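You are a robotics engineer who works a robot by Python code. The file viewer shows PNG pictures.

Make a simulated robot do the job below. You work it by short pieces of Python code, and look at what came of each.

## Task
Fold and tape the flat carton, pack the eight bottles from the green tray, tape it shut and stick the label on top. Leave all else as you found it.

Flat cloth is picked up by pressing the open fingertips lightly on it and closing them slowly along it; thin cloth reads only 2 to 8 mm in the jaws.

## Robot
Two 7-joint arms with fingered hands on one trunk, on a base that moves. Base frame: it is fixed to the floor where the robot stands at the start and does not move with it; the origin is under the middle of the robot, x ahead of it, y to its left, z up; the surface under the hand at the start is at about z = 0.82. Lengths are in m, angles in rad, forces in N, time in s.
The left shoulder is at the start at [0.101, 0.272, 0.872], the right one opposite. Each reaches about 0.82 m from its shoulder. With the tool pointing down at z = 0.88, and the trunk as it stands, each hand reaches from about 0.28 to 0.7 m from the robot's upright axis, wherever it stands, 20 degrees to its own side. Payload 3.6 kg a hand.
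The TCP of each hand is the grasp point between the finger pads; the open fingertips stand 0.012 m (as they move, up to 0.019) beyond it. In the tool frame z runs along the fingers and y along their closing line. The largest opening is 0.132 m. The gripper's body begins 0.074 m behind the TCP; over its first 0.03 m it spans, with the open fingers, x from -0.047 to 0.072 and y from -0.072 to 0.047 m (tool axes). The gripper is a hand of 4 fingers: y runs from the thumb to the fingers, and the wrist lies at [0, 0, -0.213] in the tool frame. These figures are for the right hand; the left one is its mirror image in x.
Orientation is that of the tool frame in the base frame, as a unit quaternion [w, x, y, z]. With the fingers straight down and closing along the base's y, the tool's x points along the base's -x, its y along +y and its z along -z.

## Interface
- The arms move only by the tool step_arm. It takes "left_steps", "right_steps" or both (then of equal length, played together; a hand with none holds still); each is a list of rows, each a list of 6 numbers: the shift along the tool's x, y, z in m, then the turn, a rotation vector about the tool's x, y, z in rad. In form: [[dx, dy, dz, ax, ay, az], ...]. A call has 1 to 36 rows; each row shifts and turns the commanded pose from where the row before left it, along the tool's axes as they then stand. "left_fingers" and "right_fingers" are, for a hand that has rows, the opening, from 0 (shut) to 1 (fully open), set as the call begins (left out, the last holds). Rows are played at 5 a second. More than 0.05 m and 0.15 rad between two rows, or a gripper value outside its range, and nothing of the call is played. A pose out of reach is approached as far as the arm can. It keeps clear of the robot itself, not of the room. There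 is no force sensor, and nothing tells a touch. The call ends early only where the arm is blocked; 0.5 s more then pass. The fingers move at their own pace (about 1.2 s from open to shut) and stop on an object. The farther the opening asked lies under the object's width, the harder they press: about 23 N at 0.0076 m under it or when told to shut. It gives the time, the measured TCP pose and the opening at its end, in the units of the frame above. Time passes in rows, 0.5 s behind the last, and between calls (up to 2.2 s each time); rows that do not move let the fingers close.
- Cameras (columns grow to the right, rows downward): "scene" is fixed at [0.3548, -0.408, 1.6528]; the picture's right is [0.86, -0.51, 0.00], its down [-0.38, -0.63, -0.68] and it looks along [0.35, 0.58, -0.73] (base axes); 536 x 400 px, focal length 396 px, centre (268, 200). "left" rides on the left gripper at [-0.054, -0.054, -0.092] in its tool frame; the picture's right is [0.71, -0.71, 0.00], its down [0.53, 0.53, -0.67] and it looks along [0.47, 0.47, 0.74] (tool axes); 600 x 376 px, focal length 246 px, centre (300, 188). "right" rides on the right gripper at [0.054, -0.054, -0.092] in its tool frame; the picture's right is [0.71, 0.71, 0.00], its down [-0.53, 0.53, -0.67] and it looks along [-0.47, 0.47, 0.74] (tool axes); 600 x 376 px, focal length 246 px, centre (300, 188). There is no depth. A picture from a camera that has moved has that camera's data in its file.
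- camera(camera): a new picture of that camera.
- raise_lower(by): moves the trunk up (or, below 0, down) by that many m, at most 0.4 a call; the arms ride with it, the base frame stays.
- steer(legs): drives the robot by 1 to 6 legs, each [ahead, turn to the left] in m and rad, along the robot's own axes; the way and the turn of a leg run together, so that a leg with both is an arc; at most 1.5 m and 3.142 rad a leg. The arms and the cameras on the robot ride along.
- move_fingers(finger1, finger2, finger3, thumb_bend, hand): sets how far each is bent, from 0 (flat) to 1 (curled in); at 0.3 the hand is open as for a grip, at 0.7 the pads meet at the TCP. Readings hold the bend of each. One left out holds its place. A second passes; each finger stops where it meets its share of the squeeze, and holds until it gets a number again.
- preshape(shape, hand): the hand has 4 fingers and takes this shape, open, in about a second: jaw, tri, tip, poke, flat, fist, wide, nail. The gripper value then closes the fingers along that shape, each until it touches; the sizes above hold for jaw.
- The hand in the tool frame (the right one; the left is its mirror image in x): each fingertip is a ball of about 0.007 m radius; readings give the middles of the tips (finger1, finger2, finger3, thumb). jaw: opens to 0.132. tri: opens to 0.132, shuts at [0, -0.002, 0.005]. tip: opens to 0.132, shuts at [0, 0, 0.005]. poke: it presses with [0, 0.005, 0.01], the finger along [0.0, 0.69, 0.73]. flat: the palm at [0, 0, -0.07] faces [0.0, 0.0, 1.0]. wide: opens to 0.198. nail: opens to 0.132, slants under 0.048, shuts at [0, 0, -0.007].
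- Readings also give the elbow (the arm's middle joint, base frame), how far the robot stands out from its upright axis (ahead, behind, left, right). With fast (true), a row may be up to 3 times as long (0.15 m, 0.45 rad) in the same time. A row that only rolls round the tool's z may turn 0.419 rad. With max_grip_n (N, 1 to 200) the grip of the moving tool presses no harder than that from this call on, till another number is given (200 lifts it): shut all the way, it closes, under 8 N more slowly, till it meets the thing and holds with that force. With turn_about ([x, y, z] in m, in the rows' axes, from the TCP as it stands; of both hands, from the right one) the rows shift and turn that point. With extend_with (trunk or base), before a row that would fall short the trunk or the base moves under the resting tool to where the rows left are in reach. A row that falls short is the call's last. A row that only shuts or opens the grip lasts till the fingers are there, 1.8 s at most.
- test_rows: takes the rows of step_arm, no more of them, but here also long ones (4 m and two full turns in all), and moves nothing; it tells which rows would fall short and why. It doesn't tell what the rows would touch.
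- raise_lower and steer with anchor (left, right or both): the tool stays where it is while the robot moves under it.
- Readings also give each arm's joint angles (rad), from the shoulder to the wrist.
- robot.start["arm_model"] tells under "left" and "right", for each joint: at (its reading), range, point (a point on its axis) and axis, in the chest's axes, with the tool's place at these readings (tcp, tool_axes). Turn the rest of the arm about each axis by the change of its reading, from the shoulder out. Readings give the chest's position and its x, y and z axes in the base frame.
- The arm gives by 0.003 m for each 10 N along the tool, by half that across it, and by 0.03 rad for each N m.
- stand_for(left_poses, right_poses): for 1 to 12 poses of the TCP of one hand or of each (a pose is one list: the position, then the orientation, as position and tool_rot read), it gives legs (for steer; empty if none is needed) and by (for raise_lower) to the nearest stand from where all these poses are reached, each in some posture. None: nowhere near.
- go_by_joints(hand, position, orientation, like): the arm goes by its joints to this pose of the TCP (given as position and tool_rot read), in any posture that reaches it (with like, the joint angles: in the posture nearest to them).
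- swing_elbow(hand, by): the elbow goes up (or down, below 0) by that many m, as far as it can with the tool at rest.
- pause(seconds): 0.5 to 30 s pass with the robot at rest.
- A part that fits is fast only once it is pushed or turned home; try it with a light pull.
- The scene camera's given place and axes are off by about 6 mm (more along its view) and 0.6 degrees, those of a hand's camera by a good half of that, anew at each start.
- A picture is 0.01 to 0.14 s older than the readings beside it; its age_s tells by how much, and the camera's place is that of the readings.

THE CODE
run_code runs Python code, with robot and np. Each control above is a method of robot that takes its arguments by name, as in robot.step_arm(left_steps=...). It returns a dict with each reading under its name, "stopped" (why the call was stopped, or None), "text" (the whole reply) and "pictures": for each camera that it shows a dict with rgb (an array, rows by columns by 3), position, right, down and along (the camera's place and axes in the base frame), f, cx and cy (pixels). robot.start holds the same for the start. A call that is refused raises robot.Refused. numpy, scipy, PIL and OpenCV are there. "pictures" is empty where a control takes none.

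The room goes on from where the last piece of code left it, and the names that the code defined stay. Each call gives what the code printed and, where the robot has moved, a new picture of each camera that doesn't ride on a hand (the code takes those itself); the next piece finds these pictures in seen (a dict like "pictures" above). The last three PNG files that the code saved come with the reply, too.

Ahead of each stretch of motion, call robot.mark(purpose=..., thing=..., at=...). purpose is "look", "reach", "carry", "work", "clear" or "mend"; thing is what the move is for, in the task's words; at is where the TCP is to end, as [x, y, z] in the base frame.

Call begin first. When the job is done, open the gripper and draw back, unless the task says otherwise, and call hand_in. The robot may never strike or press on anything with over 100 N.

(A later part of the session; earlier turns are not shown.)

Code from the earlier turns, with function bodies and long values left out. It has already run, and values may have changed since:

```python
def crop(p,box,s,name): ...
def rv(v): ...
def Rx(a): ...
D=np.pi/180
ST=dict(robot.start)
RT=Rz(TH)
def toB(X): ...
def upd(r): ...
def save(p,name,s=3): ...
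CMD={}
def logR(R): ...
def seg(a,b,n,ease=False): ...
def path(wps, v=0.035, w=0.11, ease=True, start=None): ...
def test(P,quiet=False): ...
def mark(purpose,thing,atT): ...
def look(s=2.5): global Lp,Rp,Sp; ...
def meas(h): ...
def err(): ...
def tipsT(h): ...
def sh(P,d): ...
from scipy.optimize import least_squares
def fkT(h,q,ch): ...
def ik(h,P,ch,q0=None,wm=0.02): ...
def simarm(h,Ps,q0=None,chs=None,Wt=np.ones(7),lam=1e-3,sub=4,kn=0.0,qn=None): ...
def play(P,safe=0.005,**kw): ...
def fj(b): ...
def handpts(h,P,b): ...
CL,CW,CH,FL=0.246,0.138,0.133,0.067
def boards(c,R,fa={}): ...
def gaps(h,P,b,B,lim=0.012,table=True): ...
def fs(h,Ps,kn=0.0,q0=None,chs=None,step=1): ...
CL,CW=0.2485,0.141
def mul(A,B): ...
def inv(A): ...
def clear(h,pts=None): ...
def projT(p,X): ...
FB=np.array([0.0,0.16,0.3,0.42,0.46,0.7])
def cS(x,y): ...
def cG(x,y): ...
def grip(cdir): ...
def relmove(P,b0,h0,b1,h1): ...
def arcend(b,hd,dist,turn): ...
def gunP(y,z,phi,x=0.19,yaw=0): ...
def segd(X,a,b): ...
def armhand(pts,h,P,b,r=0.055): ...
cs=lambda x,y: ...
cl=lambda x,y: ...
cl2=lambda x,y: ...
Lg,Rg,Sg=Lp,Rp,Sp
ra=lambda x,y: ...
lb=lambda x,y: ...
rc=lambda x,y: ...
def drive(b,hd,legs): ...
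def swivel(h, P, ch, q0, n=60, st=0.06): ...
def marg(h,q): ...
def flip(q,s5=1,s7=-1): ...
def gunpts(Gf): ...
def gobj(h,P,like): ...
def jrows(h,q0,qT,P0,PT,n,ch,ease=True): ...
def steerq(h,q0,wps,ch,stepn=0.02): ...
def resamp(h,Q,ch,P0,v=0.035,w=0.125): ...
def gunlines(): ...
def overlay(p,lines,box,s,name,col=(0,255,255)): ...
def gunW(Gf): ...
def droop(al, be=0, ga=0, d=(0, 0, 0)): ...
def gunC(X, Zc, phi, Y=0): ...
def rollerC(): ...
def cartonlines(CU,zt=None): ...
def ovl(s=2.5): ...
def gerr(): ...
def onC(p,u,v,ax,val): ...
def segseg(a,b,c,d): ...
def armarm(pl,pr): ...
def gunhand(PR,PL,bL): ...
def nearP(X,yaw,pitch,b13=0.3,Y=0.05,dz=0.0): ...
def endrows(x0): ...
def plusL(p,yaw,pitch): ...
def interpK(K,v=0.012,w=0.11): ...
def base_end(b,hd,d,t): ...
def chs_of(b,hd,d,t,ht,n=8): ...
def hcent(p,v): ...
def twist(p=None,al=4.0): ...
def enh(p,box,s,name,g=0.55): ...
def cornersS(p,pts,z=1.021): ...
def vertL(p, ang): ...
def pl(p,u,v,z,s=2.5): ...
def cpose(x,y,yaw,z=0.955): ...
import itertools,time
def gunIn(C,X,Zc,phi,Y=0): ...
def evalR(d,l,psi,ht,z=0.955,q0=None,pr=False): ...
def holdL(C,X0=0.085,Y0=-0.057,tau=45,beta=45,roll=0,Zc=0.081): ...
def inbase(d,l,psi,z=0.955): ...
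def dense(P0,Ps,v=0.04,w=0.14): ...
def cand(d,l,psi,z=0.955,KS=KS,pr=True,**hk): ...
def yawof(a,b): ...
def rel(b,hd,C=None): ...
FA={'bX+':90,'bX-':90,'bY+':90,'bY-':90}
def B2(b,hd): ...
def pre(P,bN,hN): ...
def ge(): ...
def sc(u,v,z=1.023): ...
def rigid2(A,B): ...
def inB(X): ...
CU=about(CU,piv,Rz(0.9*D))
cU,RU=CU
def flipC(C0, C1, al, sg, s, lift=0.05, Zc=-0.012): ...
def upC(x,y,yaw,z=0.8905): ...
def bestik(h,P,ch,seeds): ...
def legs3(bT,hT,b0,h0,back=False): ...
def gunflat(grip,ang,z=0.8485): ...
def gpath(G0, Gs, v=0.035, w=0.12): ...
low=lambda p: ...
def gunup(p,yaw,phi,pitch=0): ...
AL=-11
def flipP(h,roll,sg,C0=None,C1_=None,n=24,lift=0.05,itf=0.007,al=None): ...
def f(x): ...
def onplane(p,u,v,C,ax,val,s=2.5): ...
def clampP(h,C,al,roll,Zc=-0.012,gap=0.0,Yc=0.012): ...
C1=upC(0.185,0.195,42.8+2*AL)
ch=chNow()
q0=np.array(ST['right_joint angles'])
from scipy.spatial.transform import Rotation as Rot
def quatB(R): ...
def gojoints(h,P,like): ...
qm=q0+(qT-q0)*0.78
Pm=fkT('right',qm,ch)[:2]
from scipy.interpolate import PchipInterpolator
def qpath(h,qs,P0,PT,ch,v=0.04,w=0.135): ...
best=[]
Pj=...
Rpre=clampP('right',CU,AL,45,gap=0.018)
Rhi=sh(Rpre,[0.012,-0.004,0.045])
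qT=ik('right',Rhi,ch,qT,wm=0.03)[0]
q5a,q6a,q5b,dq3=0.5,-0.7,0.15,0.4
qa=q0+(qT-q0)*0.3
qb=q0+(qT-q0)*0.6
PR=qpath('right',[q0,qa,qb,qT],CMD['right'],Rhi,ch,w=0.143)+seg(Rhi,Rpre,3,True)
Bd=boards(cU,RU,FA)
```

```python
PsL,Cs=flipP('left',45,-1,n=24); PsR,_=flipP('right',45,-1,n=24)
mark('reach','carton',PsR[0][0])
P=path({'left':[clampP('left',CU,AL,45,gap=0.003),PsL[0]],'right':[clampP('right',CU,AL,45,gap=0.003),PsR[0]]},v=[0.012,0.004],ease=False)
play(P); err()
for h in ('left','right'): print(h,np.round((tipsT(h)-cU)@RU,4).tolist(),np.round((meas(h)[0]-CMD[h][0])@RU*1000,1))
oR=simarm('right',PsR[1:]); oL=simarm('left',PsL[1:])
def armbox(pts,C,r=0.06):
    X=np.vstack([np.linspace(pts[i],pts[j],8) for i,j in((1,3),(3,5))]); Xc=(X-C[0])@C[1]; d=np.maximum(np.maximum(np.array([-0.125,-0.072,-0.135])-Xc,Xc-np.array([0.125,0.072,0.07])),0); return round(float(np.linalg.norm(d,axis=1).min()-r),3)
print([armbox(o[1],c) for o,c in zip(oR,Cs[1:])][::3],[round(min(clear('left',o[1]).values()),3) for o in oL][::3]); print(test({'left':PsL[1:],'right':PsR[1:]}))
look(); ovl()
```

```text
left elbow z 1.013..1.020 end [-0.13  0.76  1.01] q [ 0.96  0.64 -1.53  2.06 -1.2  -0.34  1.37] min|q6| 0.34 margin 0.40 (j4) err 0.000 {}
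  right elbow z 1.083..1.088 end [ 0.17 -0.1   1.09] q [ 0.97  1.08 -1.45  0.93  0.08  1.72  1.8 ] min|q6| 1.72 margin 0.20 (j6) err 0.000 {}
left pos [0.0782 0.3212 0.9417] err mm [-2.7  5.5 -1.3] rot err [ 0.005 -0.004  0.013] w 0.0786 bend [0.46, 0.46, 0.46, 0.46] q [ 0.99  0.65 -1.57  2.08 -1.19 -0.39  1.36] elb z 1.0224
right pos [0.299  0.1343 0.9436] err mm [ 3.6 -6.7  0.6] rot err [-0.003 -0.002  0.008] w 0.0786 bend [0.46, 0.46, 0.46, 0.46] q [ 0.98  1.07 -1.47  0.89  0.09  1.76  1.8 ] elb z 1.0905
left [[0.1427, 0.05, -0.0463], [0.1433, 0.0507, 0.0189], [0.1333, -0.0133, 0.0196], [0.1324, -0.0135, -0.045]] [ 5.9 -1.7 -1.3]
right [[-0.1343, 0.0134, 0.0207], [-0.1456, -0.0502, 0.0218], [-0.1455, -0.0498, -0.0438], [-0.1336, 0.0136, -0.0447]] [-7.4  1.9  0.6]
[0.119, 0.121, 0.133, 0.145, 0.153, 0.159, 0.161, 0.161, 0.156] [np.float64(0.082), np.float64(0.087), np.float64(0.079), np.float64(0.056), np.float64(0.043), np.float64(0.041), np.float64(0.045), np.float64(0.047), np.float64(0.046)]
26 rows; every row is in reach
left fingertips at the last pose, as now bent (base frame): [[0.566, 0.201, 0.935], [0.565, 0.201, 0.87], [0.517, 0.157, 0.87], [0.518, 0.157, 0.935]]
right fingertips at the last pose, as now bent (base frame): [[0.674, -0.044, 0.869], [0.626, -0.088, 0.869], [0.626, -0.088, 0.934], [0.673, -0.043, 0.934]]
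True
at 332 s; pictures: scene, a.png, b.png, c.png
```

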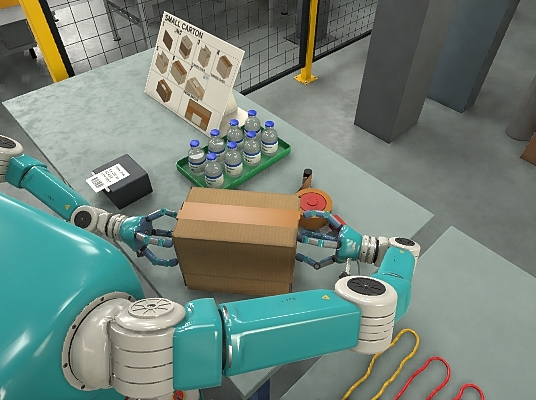

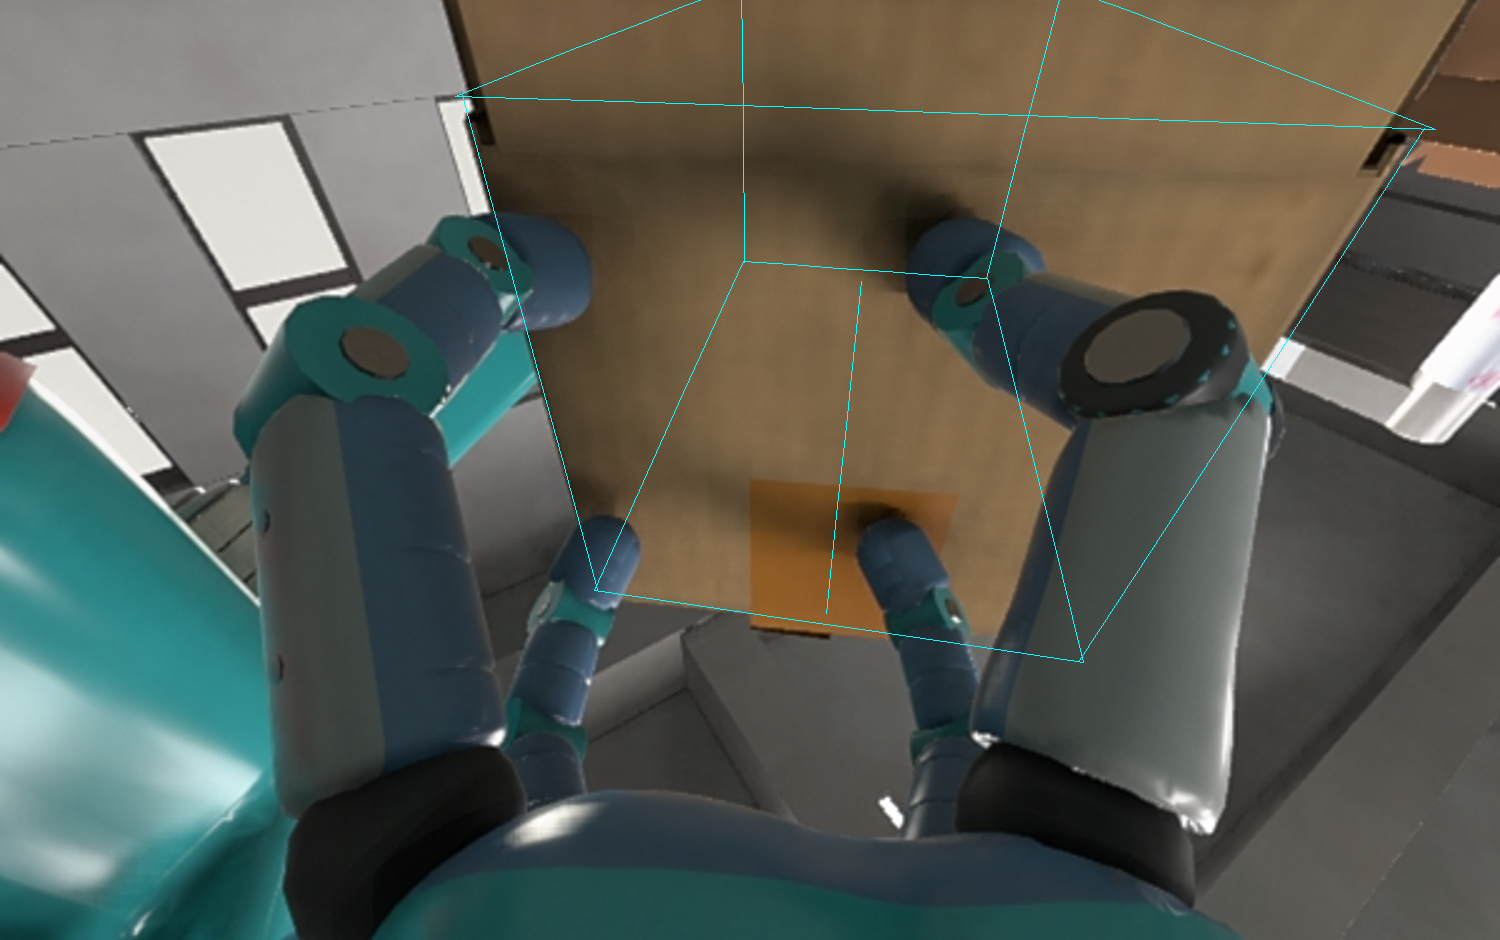

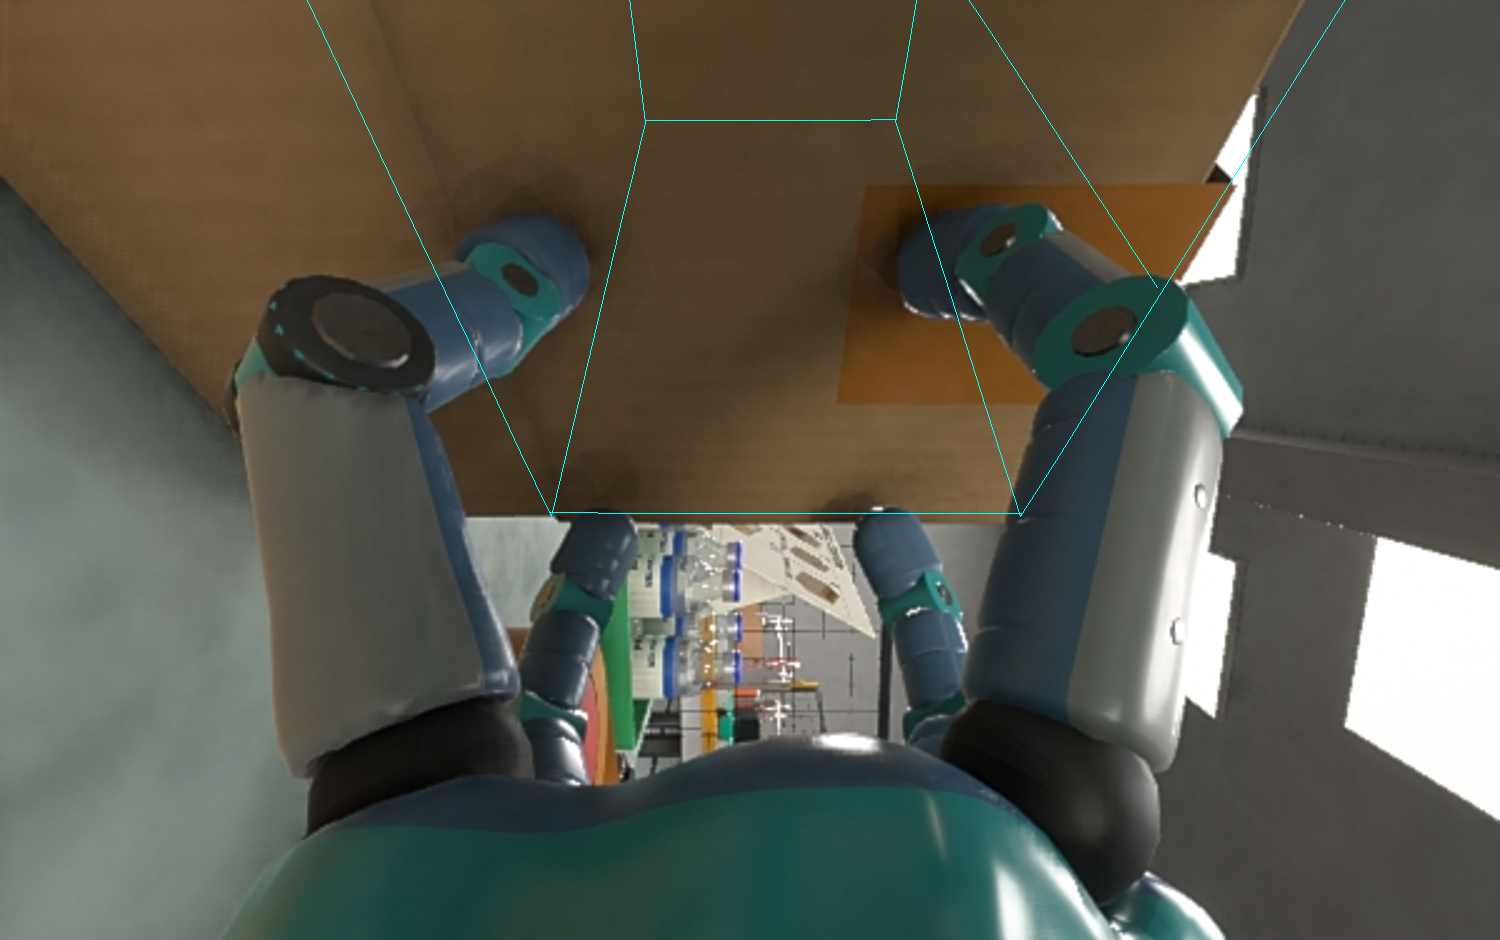

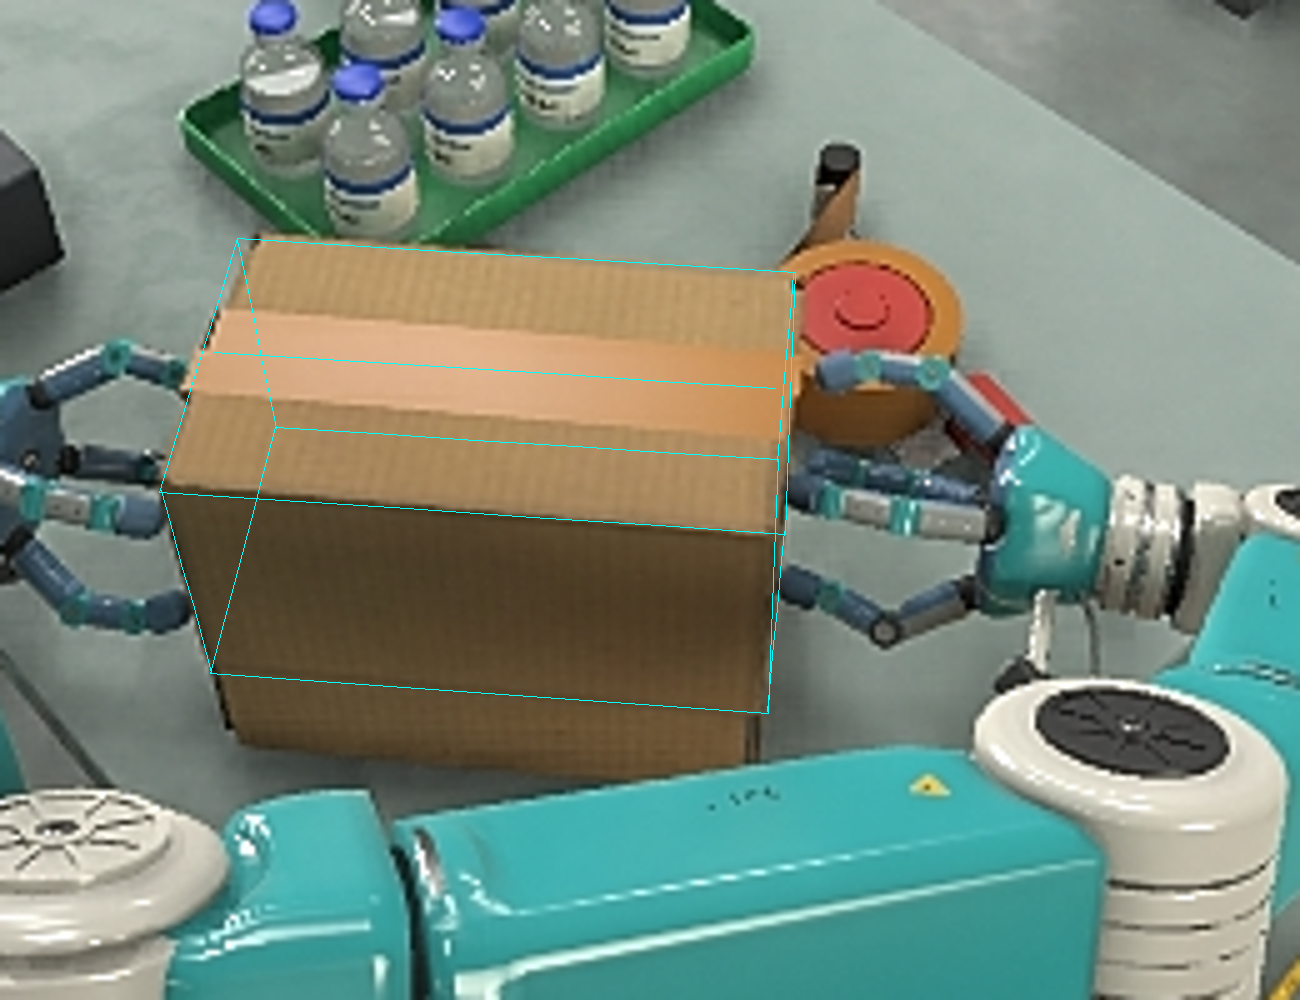

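```python
mark('carry','carton',PsR[-1][0])
P={h:seg(Ps[0],Ps[1],2)+Ps[2:-1]+[sh(Ps[-1],[0,0,0.02])] for h,Ps in (('left',PsL),('right',PsR))}
play(P); err(); look()
CUold=CU; CU=sh(C1,[0,0,0.02]); cU,RU=CU; ovl()
```

```text
left elbow z 1.033..1.093 end [-0.06  0.73  1.08] q [ 1.27  0.54 -1.81  1.75 -1.56 -0.58 -1.13] min|q6| 0.38 margin 0.38 (j4) err 0.000 {'stand': 0.028, 'table': 0.051}
  right elbow z 1.040..1.132 end [ 0.07 -0.19  1.04] q [ 0.36  1.18 -0.65  1.25 -0.32  1.72 -1.18] min|q6| 1.62 margin 0.28 (j6) err 0.000 {'table': 0.05}
left pos [0.1503 0.3344 0.9211] err mm [-4.2  4.5 -1.4] rot err [ 0.004  0.004 -0.019] w 0.0814 bend [0.46, 0.46, 0.46, 0.45] q [ 1.46  0.48 -2.05  1.76 -1.45 -0.79 -1.08] elb z 1.1267
right pos [0.2209 0.0544 0.9207] err mm [ 5.4 -5.7 -1.8] rot err [-0.016 -0.008 -0.028] w 0.0789 bend [0.46, 0.46, 0.46, 0.47] q [ 0.41  1.25 -0.79  1.24 -0.23  1.7  -1.26] elb z 1.0593
at 338 s; pictures: scene, a.png, b.png, c.png
```

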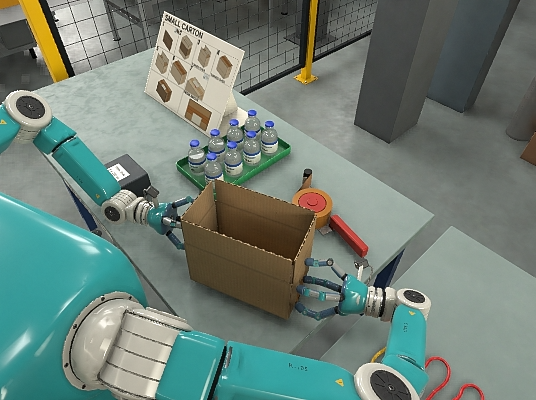

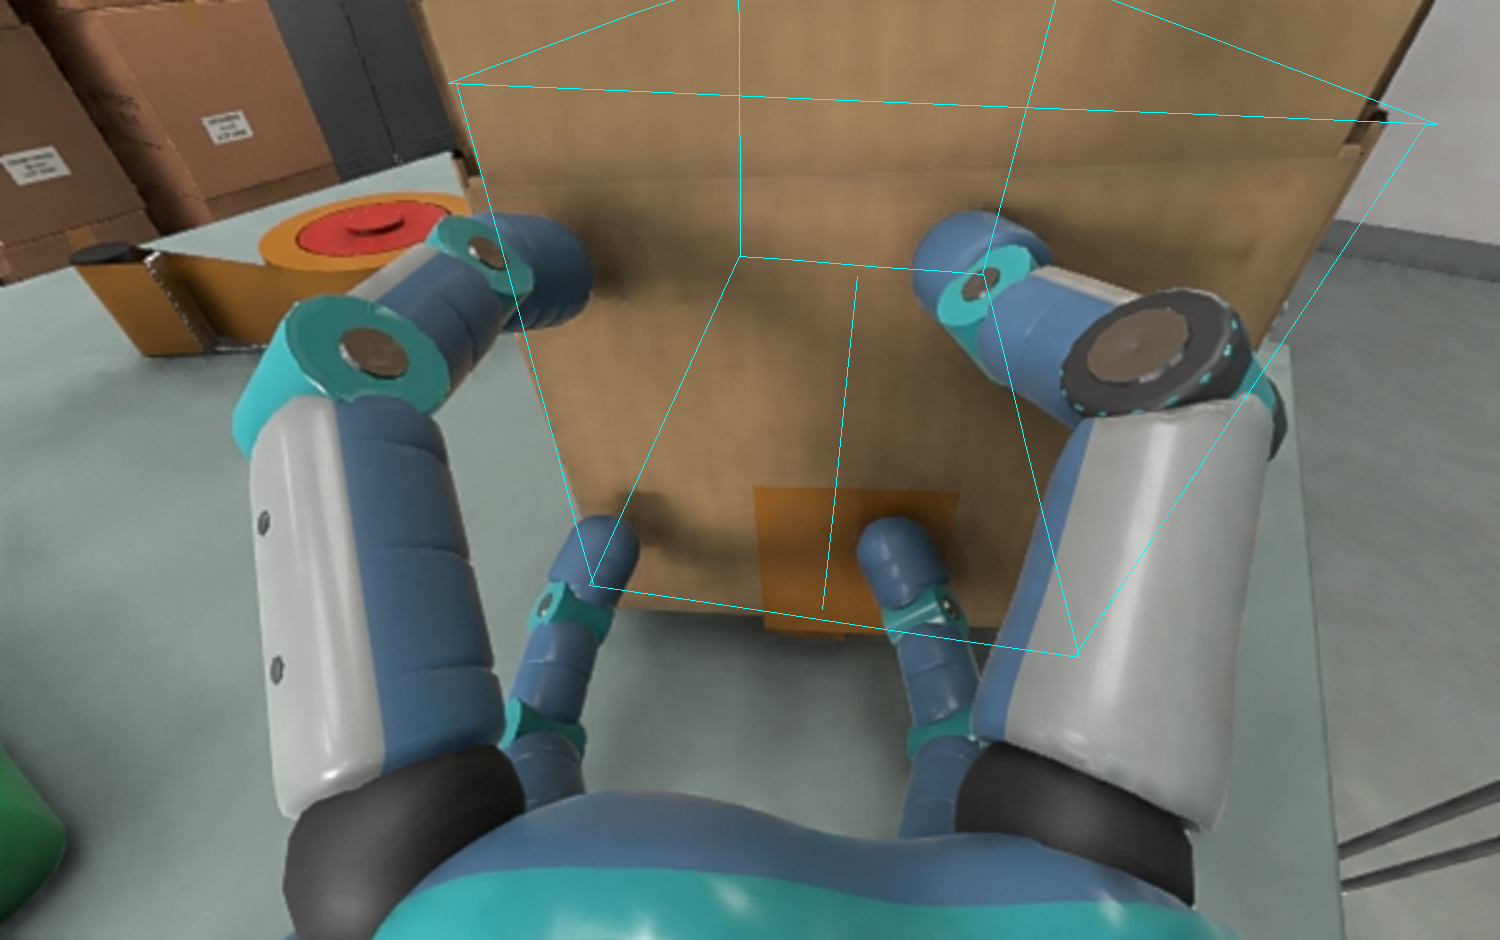

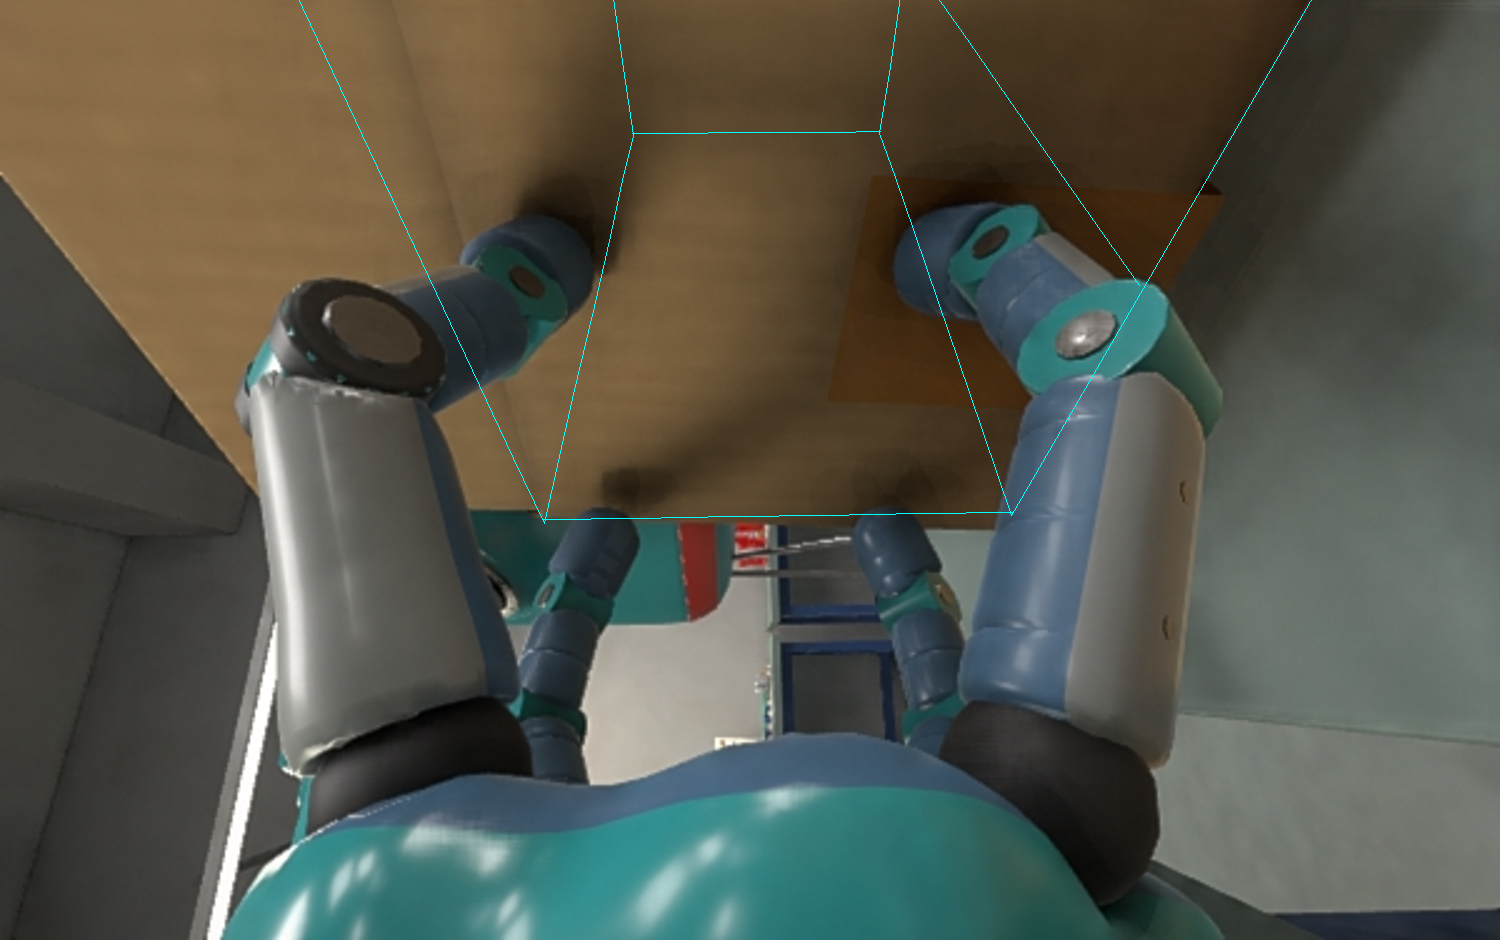

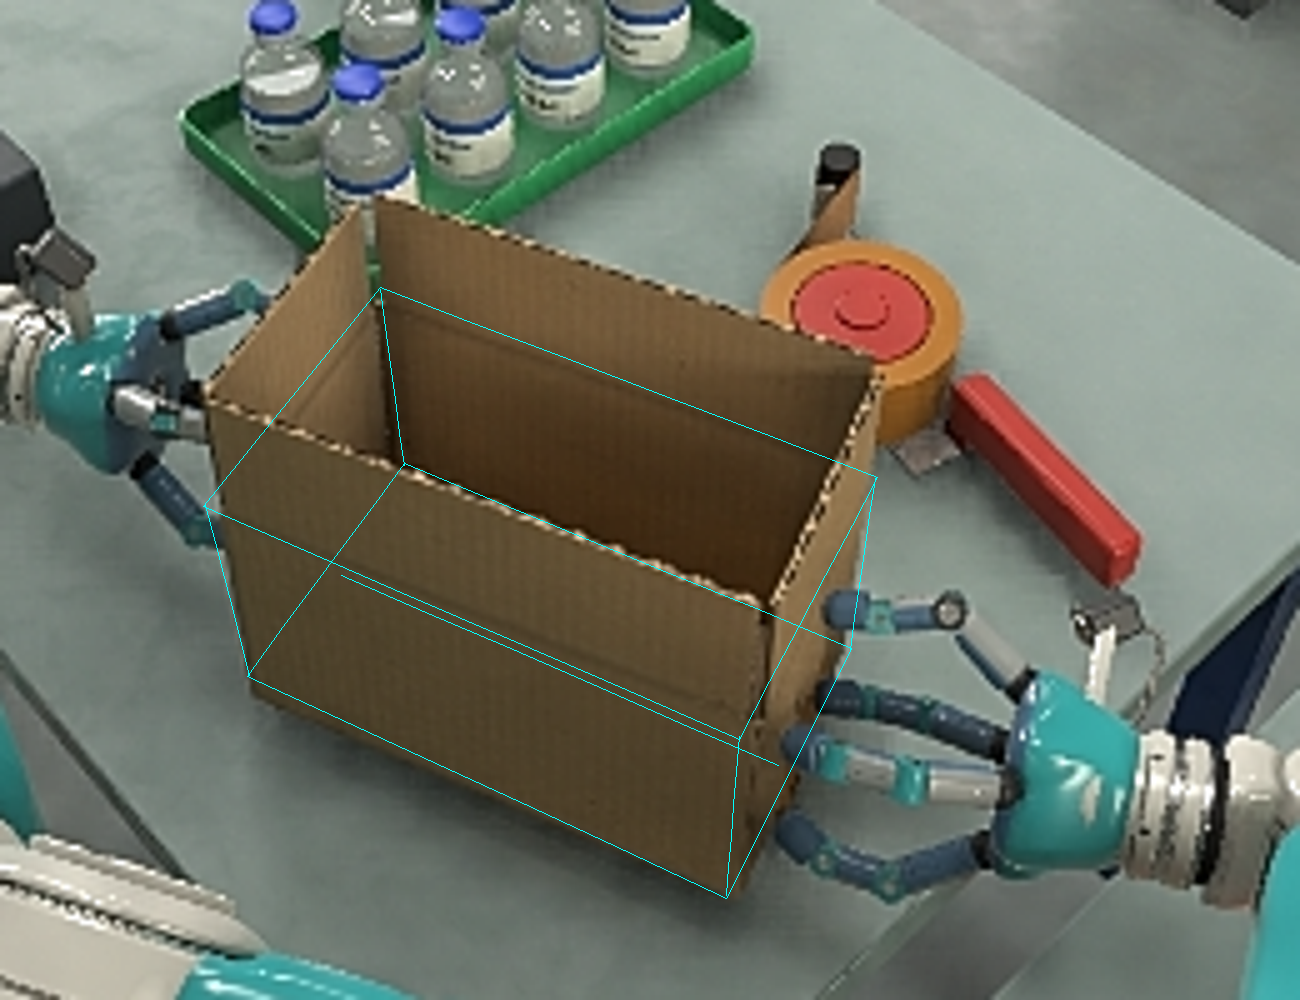

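```python
def upF(C): return (C[0],C[1]@Rx(np.pi))
U0=upF(CU)   # X left, Y near, Z up
hx,hy=CL/2,CW/2+0.001; ztop=CH/2+FL+0.001
obs=[(Sp,(140+u/5,140+v/5),L) for (u,v),L in [((208,398),(hx-0.002,hy,ztop)),((377,197),(hx-0.002,-hy,ztop)),((884,362),(-hx+0.002,-hy,ztop)),((757,603),(-hx+0.002,hy,ztop)),((250,695),(hx,hy,-0.068)),((735,897),(-hx,hy,-0.068))]]
obs+=[(Lp,(u/2.5,v/2.5),L) for (u,v),L in [((487,180),(0.1255,-0.0655,0.0595)),((1345,157),(0.1255,0.0655,0.0595)),((755,487),(0.1255,-0.0235,-0.0075)),((959,492),(0.1255,0.0235,-0.0075))]]
obs+=[(Rp,(u/2.5,v/2.5),L) for (u,v),L in [((873,176),(-0.1255,-0.022,-0.008)),((828,400),(-0.1255,0.025,-0.005))]]
def fitpose(U0,obs):
    def f(x):
        U=(U0[0]+x[:3],U0[1]@rv(x[3:])); return np.concatenate([(projT(p,U[0]+U[1]@np.array(L))-np.array(uv))*(1 if p is Sp else 0.25) for p,uv,L in obs])
    s=least_squares(f,np.zeros(6),x_scale=[.001]*3+[.01]*3); print(np.round(s.x[:3],4),np.round(s.x[3:]/D,1),np.round(s.fun,1)); return (U0[0]+s.x[:3],U0[1]@rv(s.x[3:]))
Uf=fitpose(U0,obs); print(Uf[0],Uf[1][:,2])
Ut=cpose(0.205,0.225,27,0.8895)
def carry(Uf,Ut): return {h:mul(mul(Ut,inv(Uf)),CMD[h]) for h in ('left','right')}
A=carry(Uf,sh(Ut,[0,0,0.014])); B=carry(Uf,Ut)
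P=path({h:[A[h],B[h]] for h in A},v=[0.014,0.004],ease=False)
oL=fs('left',P['left'],step=3); oR=fs('right',P['right'],step=3); print(test(P),gaps('left',B['left'],0.46,{},0.05),gaps('right',B['right'],0.46,{},0.05))
```

```text
[ 0.0013 -0.0006 -0.0031] [3.9 0.3 1.8] [-2.4 -0.7 -0.  -1.7  1.7 -0.6  1.2  0.9 -0.8 -0.4 -0.2  0.5  1.1  0.8 -0.5  1.   0.2 -0.8  0.3 -0.3  0.5 -0.1 -1.2 -0.5]
[0.1863 0.1944 0.9074] [0.0612 0.0303 0.9977]
0 [0.156 0.337 0.922] q [ 1.45  0.48 -2.03  1.75 -1.41 -0.8  -1.13] elb [-0.04  0.71  1.12] wr [0.07 0.47 0.92] {'stand': 0.033, 'table': 0.05} 
3 [0.162 0.357 0.921] q [ 1.44  0.51 -2.04  1.76 -1.38 -0.82 -1.21] elb [-0.04  0.72  1.12] wr [0.07 0.48 0.92] {'stand': 0.022, 'table': 0.047} 
6 [0.162 0.357 0.91 ] q [ 1.41  0.5  -2.05  1.73 -1.4  -0.83 -1.2 ] elb [-0.04  0.72  1.11] wr [0.07 0.48 0.91] {'stand': 0.016, 'table': 0.037} 
7 [0.162 0.357 0.907] q [ 1.41  0.49 -2.05  1.72 -1.4  -0.84 -1.2 ] elb [-0.04  0.71  1.11] wr [0.07 0.48 0.91] {'stand': 0.014, 'table': 0.033} 
0 [0.223 0.068 0.921] q [ 0.46  1.2  -0.81  1.2  -0.26  1.73 -1.26] elb [ 0.09 -0.18  1.05] wr [ 0.31 -0.06  0.92] {'table': 0.049} 
3 [0.244 0.093 0.916] q [ 0.58  1.08 -0.84  1.05 -0.33  1.8  -1.27] elb [ 0.11 -0.15  1.04] wr [ 0.34 -0.03  0.92] {'table': 0.045} 
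6 [0.244 0.093 0.906] q [ 0.58  1.06 -0.84  1.01 -0.34  1.82 -1.29] elb [ 0.12 -0.14  1.03] wr [ 0.34 -0.03  0.91] {'table': 0.035} 
7 [0.244 0.093 0.902] q [ 0.59  1.05 -0.85  1.   -0.35  1.82 -1.3 ] elb [ 0.12 -0.14  1.03] wr [ 0.34 -0.03  0.9 ] {'table': 0.031} 
8 rows; every row is in reach
left fingertips at the last pose, as now bent (base frame): [[0.565, 0.229, 0.941], [0.567, 0.233, 0.876], [0.523, 0.184, 0.871], [0.52, 0.18, 0.938]]
right fingertips at the last pose, as now bent (base frame): [[0.693, -0.002, 0.871], [0.65, -0.051, 0.866], [0.646, -0.054, 0.931], [0.689, -0.005, 0.936]]
True {'table': (33, 'f3.p')} {'table': (29, 'f2.p')}
at 338 s; pictures: scene
```

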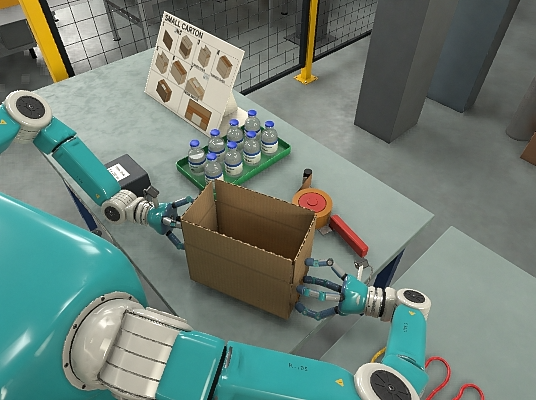

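```python
Ut=cpose(0.20,0.215,27,0.8887)
A=carry(Uf,sh(Ut,[0,0,0.012])); B=carry(Uf,Ut)
mark('carry','carton',B['right'][0])
play(path({h:[A[h],B[h]] for h in A},v=[0.01,0.004],ease=False)); err()
Xh=Ut[1][:,0]
mark('clear','carton',B['right'][0]-0.02*Xh)
P=path({'left':[sh(B['left'],0.008*Xh),sh(B['left'],0.02*Xh+[0,0,0.006])],'right':[sh(B['right'],-0.008*Xh),sh(B['right'],-0.02*Xh+[0,0,0.006])]},v=[0.004,0.007],ease=False)
play(P); err(); look(); CU=(Ut[0],Ut[1]@Rx(np.pi)); cU,RU=CU; ovl()
```

```text
left elbow z 1.101..1.121 end [-0.05  0.72  1.1 ] q [ 1.37  0.49 -2.    1.74 -1.4  -0.8  -1.25] min|q6| 0.79 margin 0.54 (j3) err 0.000 {'stand': 0.018, 'table': 0.032}
  right elbow z 1.028..1.050 end [ 0.11 -0.15  1.03] q [ 0.55  1.06 -0.82  1.01 -0.36  1.83 -1.3 ] min|q6| 1.73 margin 0.17 (j6) err 0.000 {'table': 0.03}
left pos [0.1526 0.3518 0.906 ] err mm [-4.5  4.6  0.1] rot err [-0.003 -0.005 -0.017] w 0.0757 bend [0.47, 0.47, 0.5, 0.46] q [ 1.42  0.49 -2.06  1.75 -1.4  -0.86 -1.22] elb z 1.1117
right pos [0.2426 0.0778 0.9007] err mm [ 4.1 -5.  -0.8] rot err [-0.015 -0.003 -0.027] w 0.0783 bend [0.46, 0.46, 0.46, 0.46] q [ 0.55  1.09 -0.83  1.03 -0.34  1.81 -1.3 ] elb z 1.0322
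  left elbow z 1.110..1.115 end [-0.05  0.73  1.11] q [ 1.4   0.54 -2.05  1.79 -1.4  -0.83 -1.24] min|q6| 0.83 margin 0.51 (j3) err 0.000 {'stand': 0.012, 'table': 0.032}
  right elbow z 1.029..1.032 end [ 0.11 -0.15  1.03] q [ 0.58  1.07 -0.82  0.94 -0.35  1.9  -1.31] min|q6| 1.85 margin 0.10 (j6) err 0.000 {'table': 0.03}
left pos [0.1471 0.364  0.9114] err mm [-0.9 -0.9 -0.5] rot err [ 0.003 -0.003 -0.002] w 0.0786 bend [0.46, 0.47, 0.46, 0.46] q [ 1.42  0.54 -2.06  1.81 -1.39 -0.85 -1.25] elb z 1.1195
right pos [0.2485 0.0647 0.9071] err mm [ 0.9 -0.2 -0.3] rot err [-0.003  0.    -0.001] w 0.0794 bend [0.46, 0.46, 0.46, 0.46] q [ 0.58  1.08 -0.83  0.96 -0.34  1.89 -1.3 ] elb z 1.035
at 341 s; pictures: scene, a.png, b.png, c.png
```

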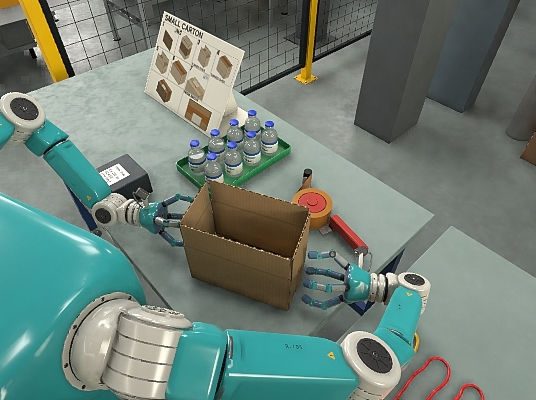

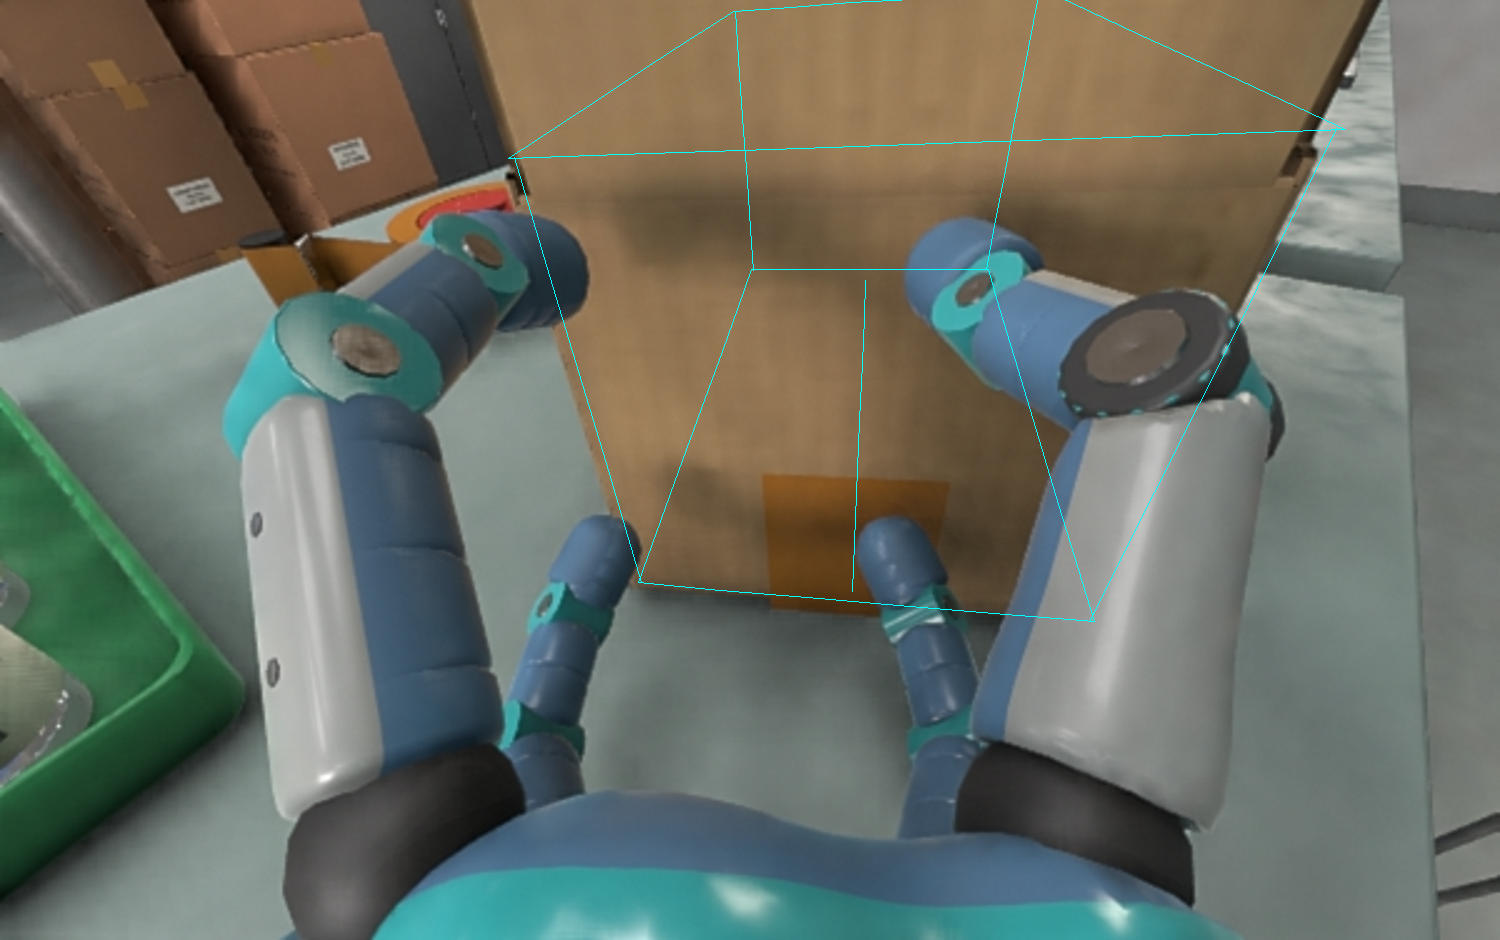

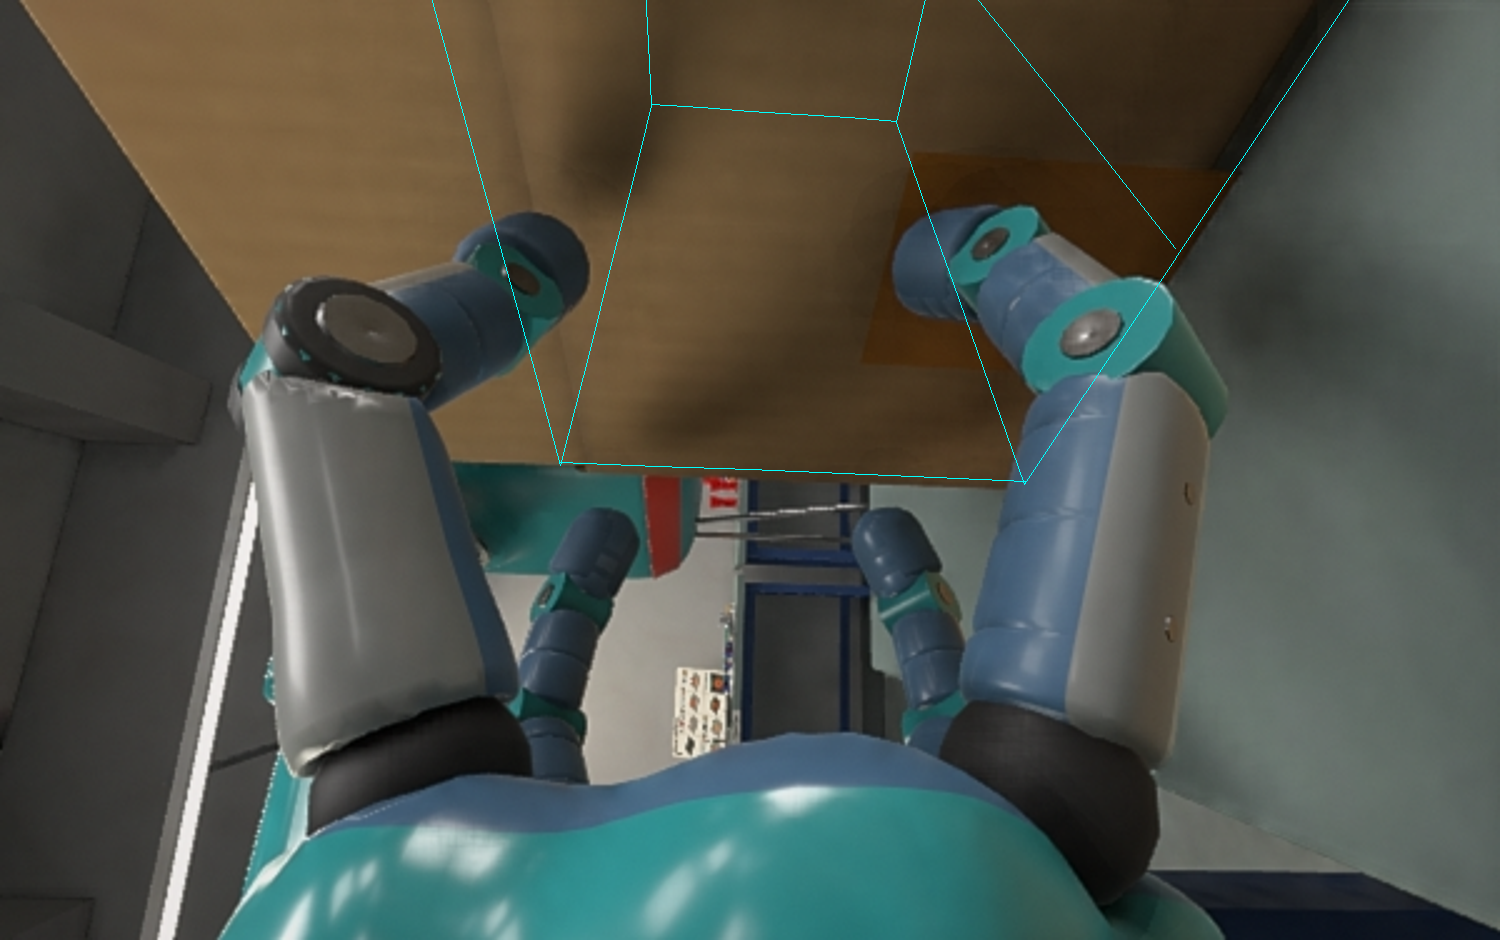

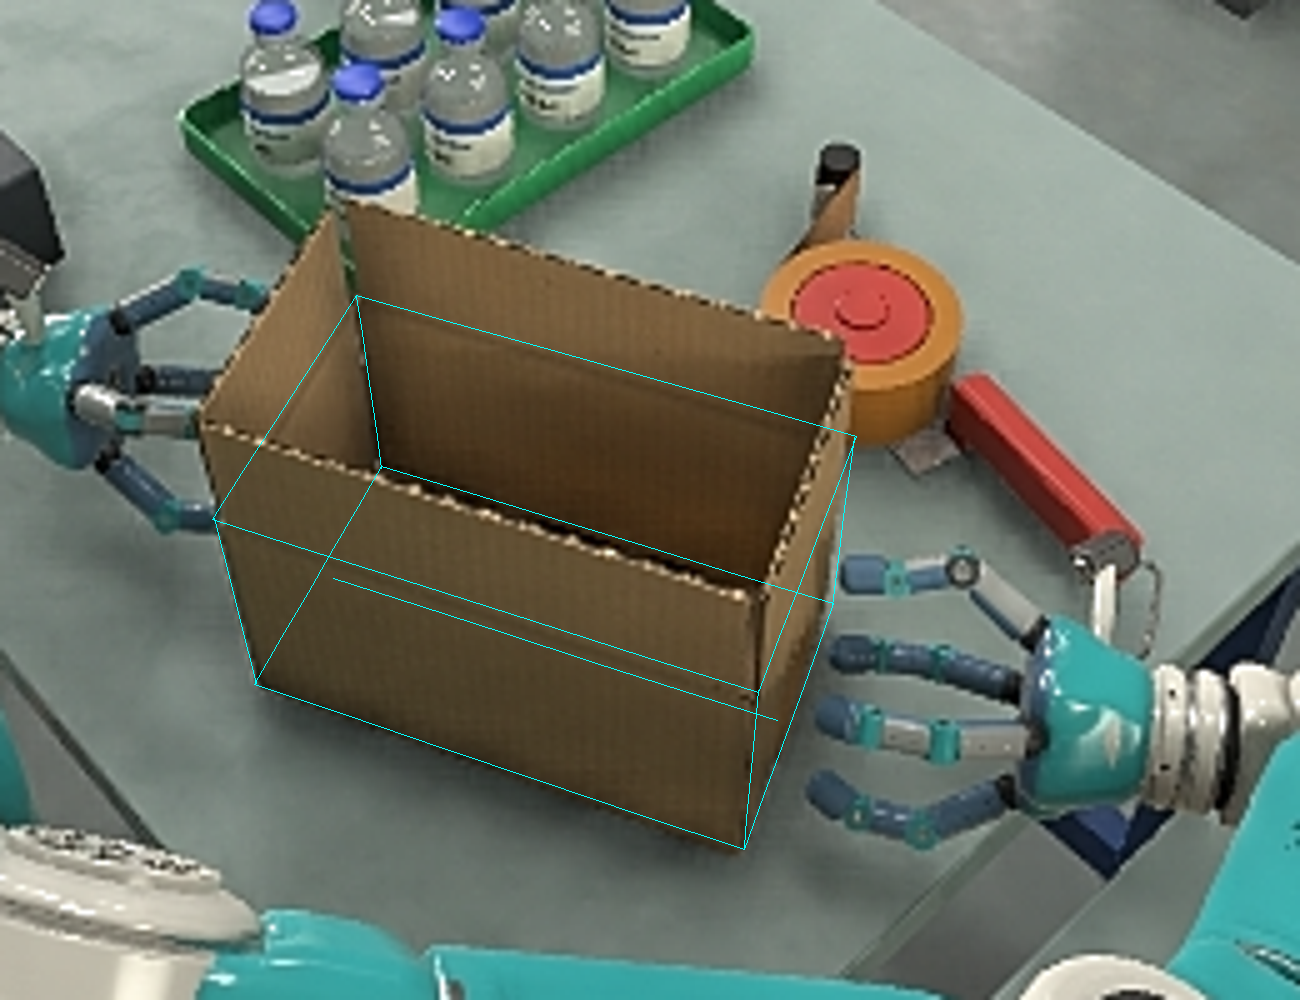

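```python
for b in (0.5,0.55,0.58,0.6,0.62,0.65,0.7): print(b,np.round(fj(b),4).tolist())
print(FB)
crop(Sp,(170,105,300,195),11,'a.png')
for nm in ['L1','L2','R2','L3','Lg']:
    p=globals()[nm]; print(nm,[np.round(projT(p,np.array([x,y,0.93])),0).tolist() for x,y in ((0.319,0.508),(0.541,0.587))])
save(Lg,'b.png',2.5)
```

```text
0.5 [[0.034, -0.087], [0.0535, -0.0405], [0.047, -0.012], [0.0397, 0.0049]]
0.55 [[0.034, -0.087], [0.0491, -0.0399], [0.0407, -0.012], [0.0317, 0.0048]]
0.58 [[0.034, -0.087], [0.0465, -0.0395], [0.037, -0.012], [0.027, 0.0048]]
0.6 [[0.034, -0.087], [0.0448, -0.0392], [0.0345, -0.012], [0.0238, 0.0047]]
0.62 [[0.034, -0.087], [0.043, -0.039], [0.032, -0.012], [0.0207, 0.0047]]
0.65 [[0.034, -0.087], [0.0404, -0.0386], [0.0282, -0.012], [0.0159, 0.0046]]
0.7 [[0.034, -0.087], [0.036, -0.038], [0.022, -0.012], [0.008, 0.0045]]
[0.   0.16 0.3  0.42 0.46 0.7 ]
L1 [[138.0, 22.0], [-88.0, -37.0]]
L2 [[386.0, -79.0], [138.0, -295.0]]
R2 [[374.0, 163.0], [318.0, 227.0]]
L3 [[420.0, 156.0], [363.0, 318.0]]
Lg [[353.0, 25.0], [422.0, 173.0]]
at 341 s; pictures: a.png, b.png
```

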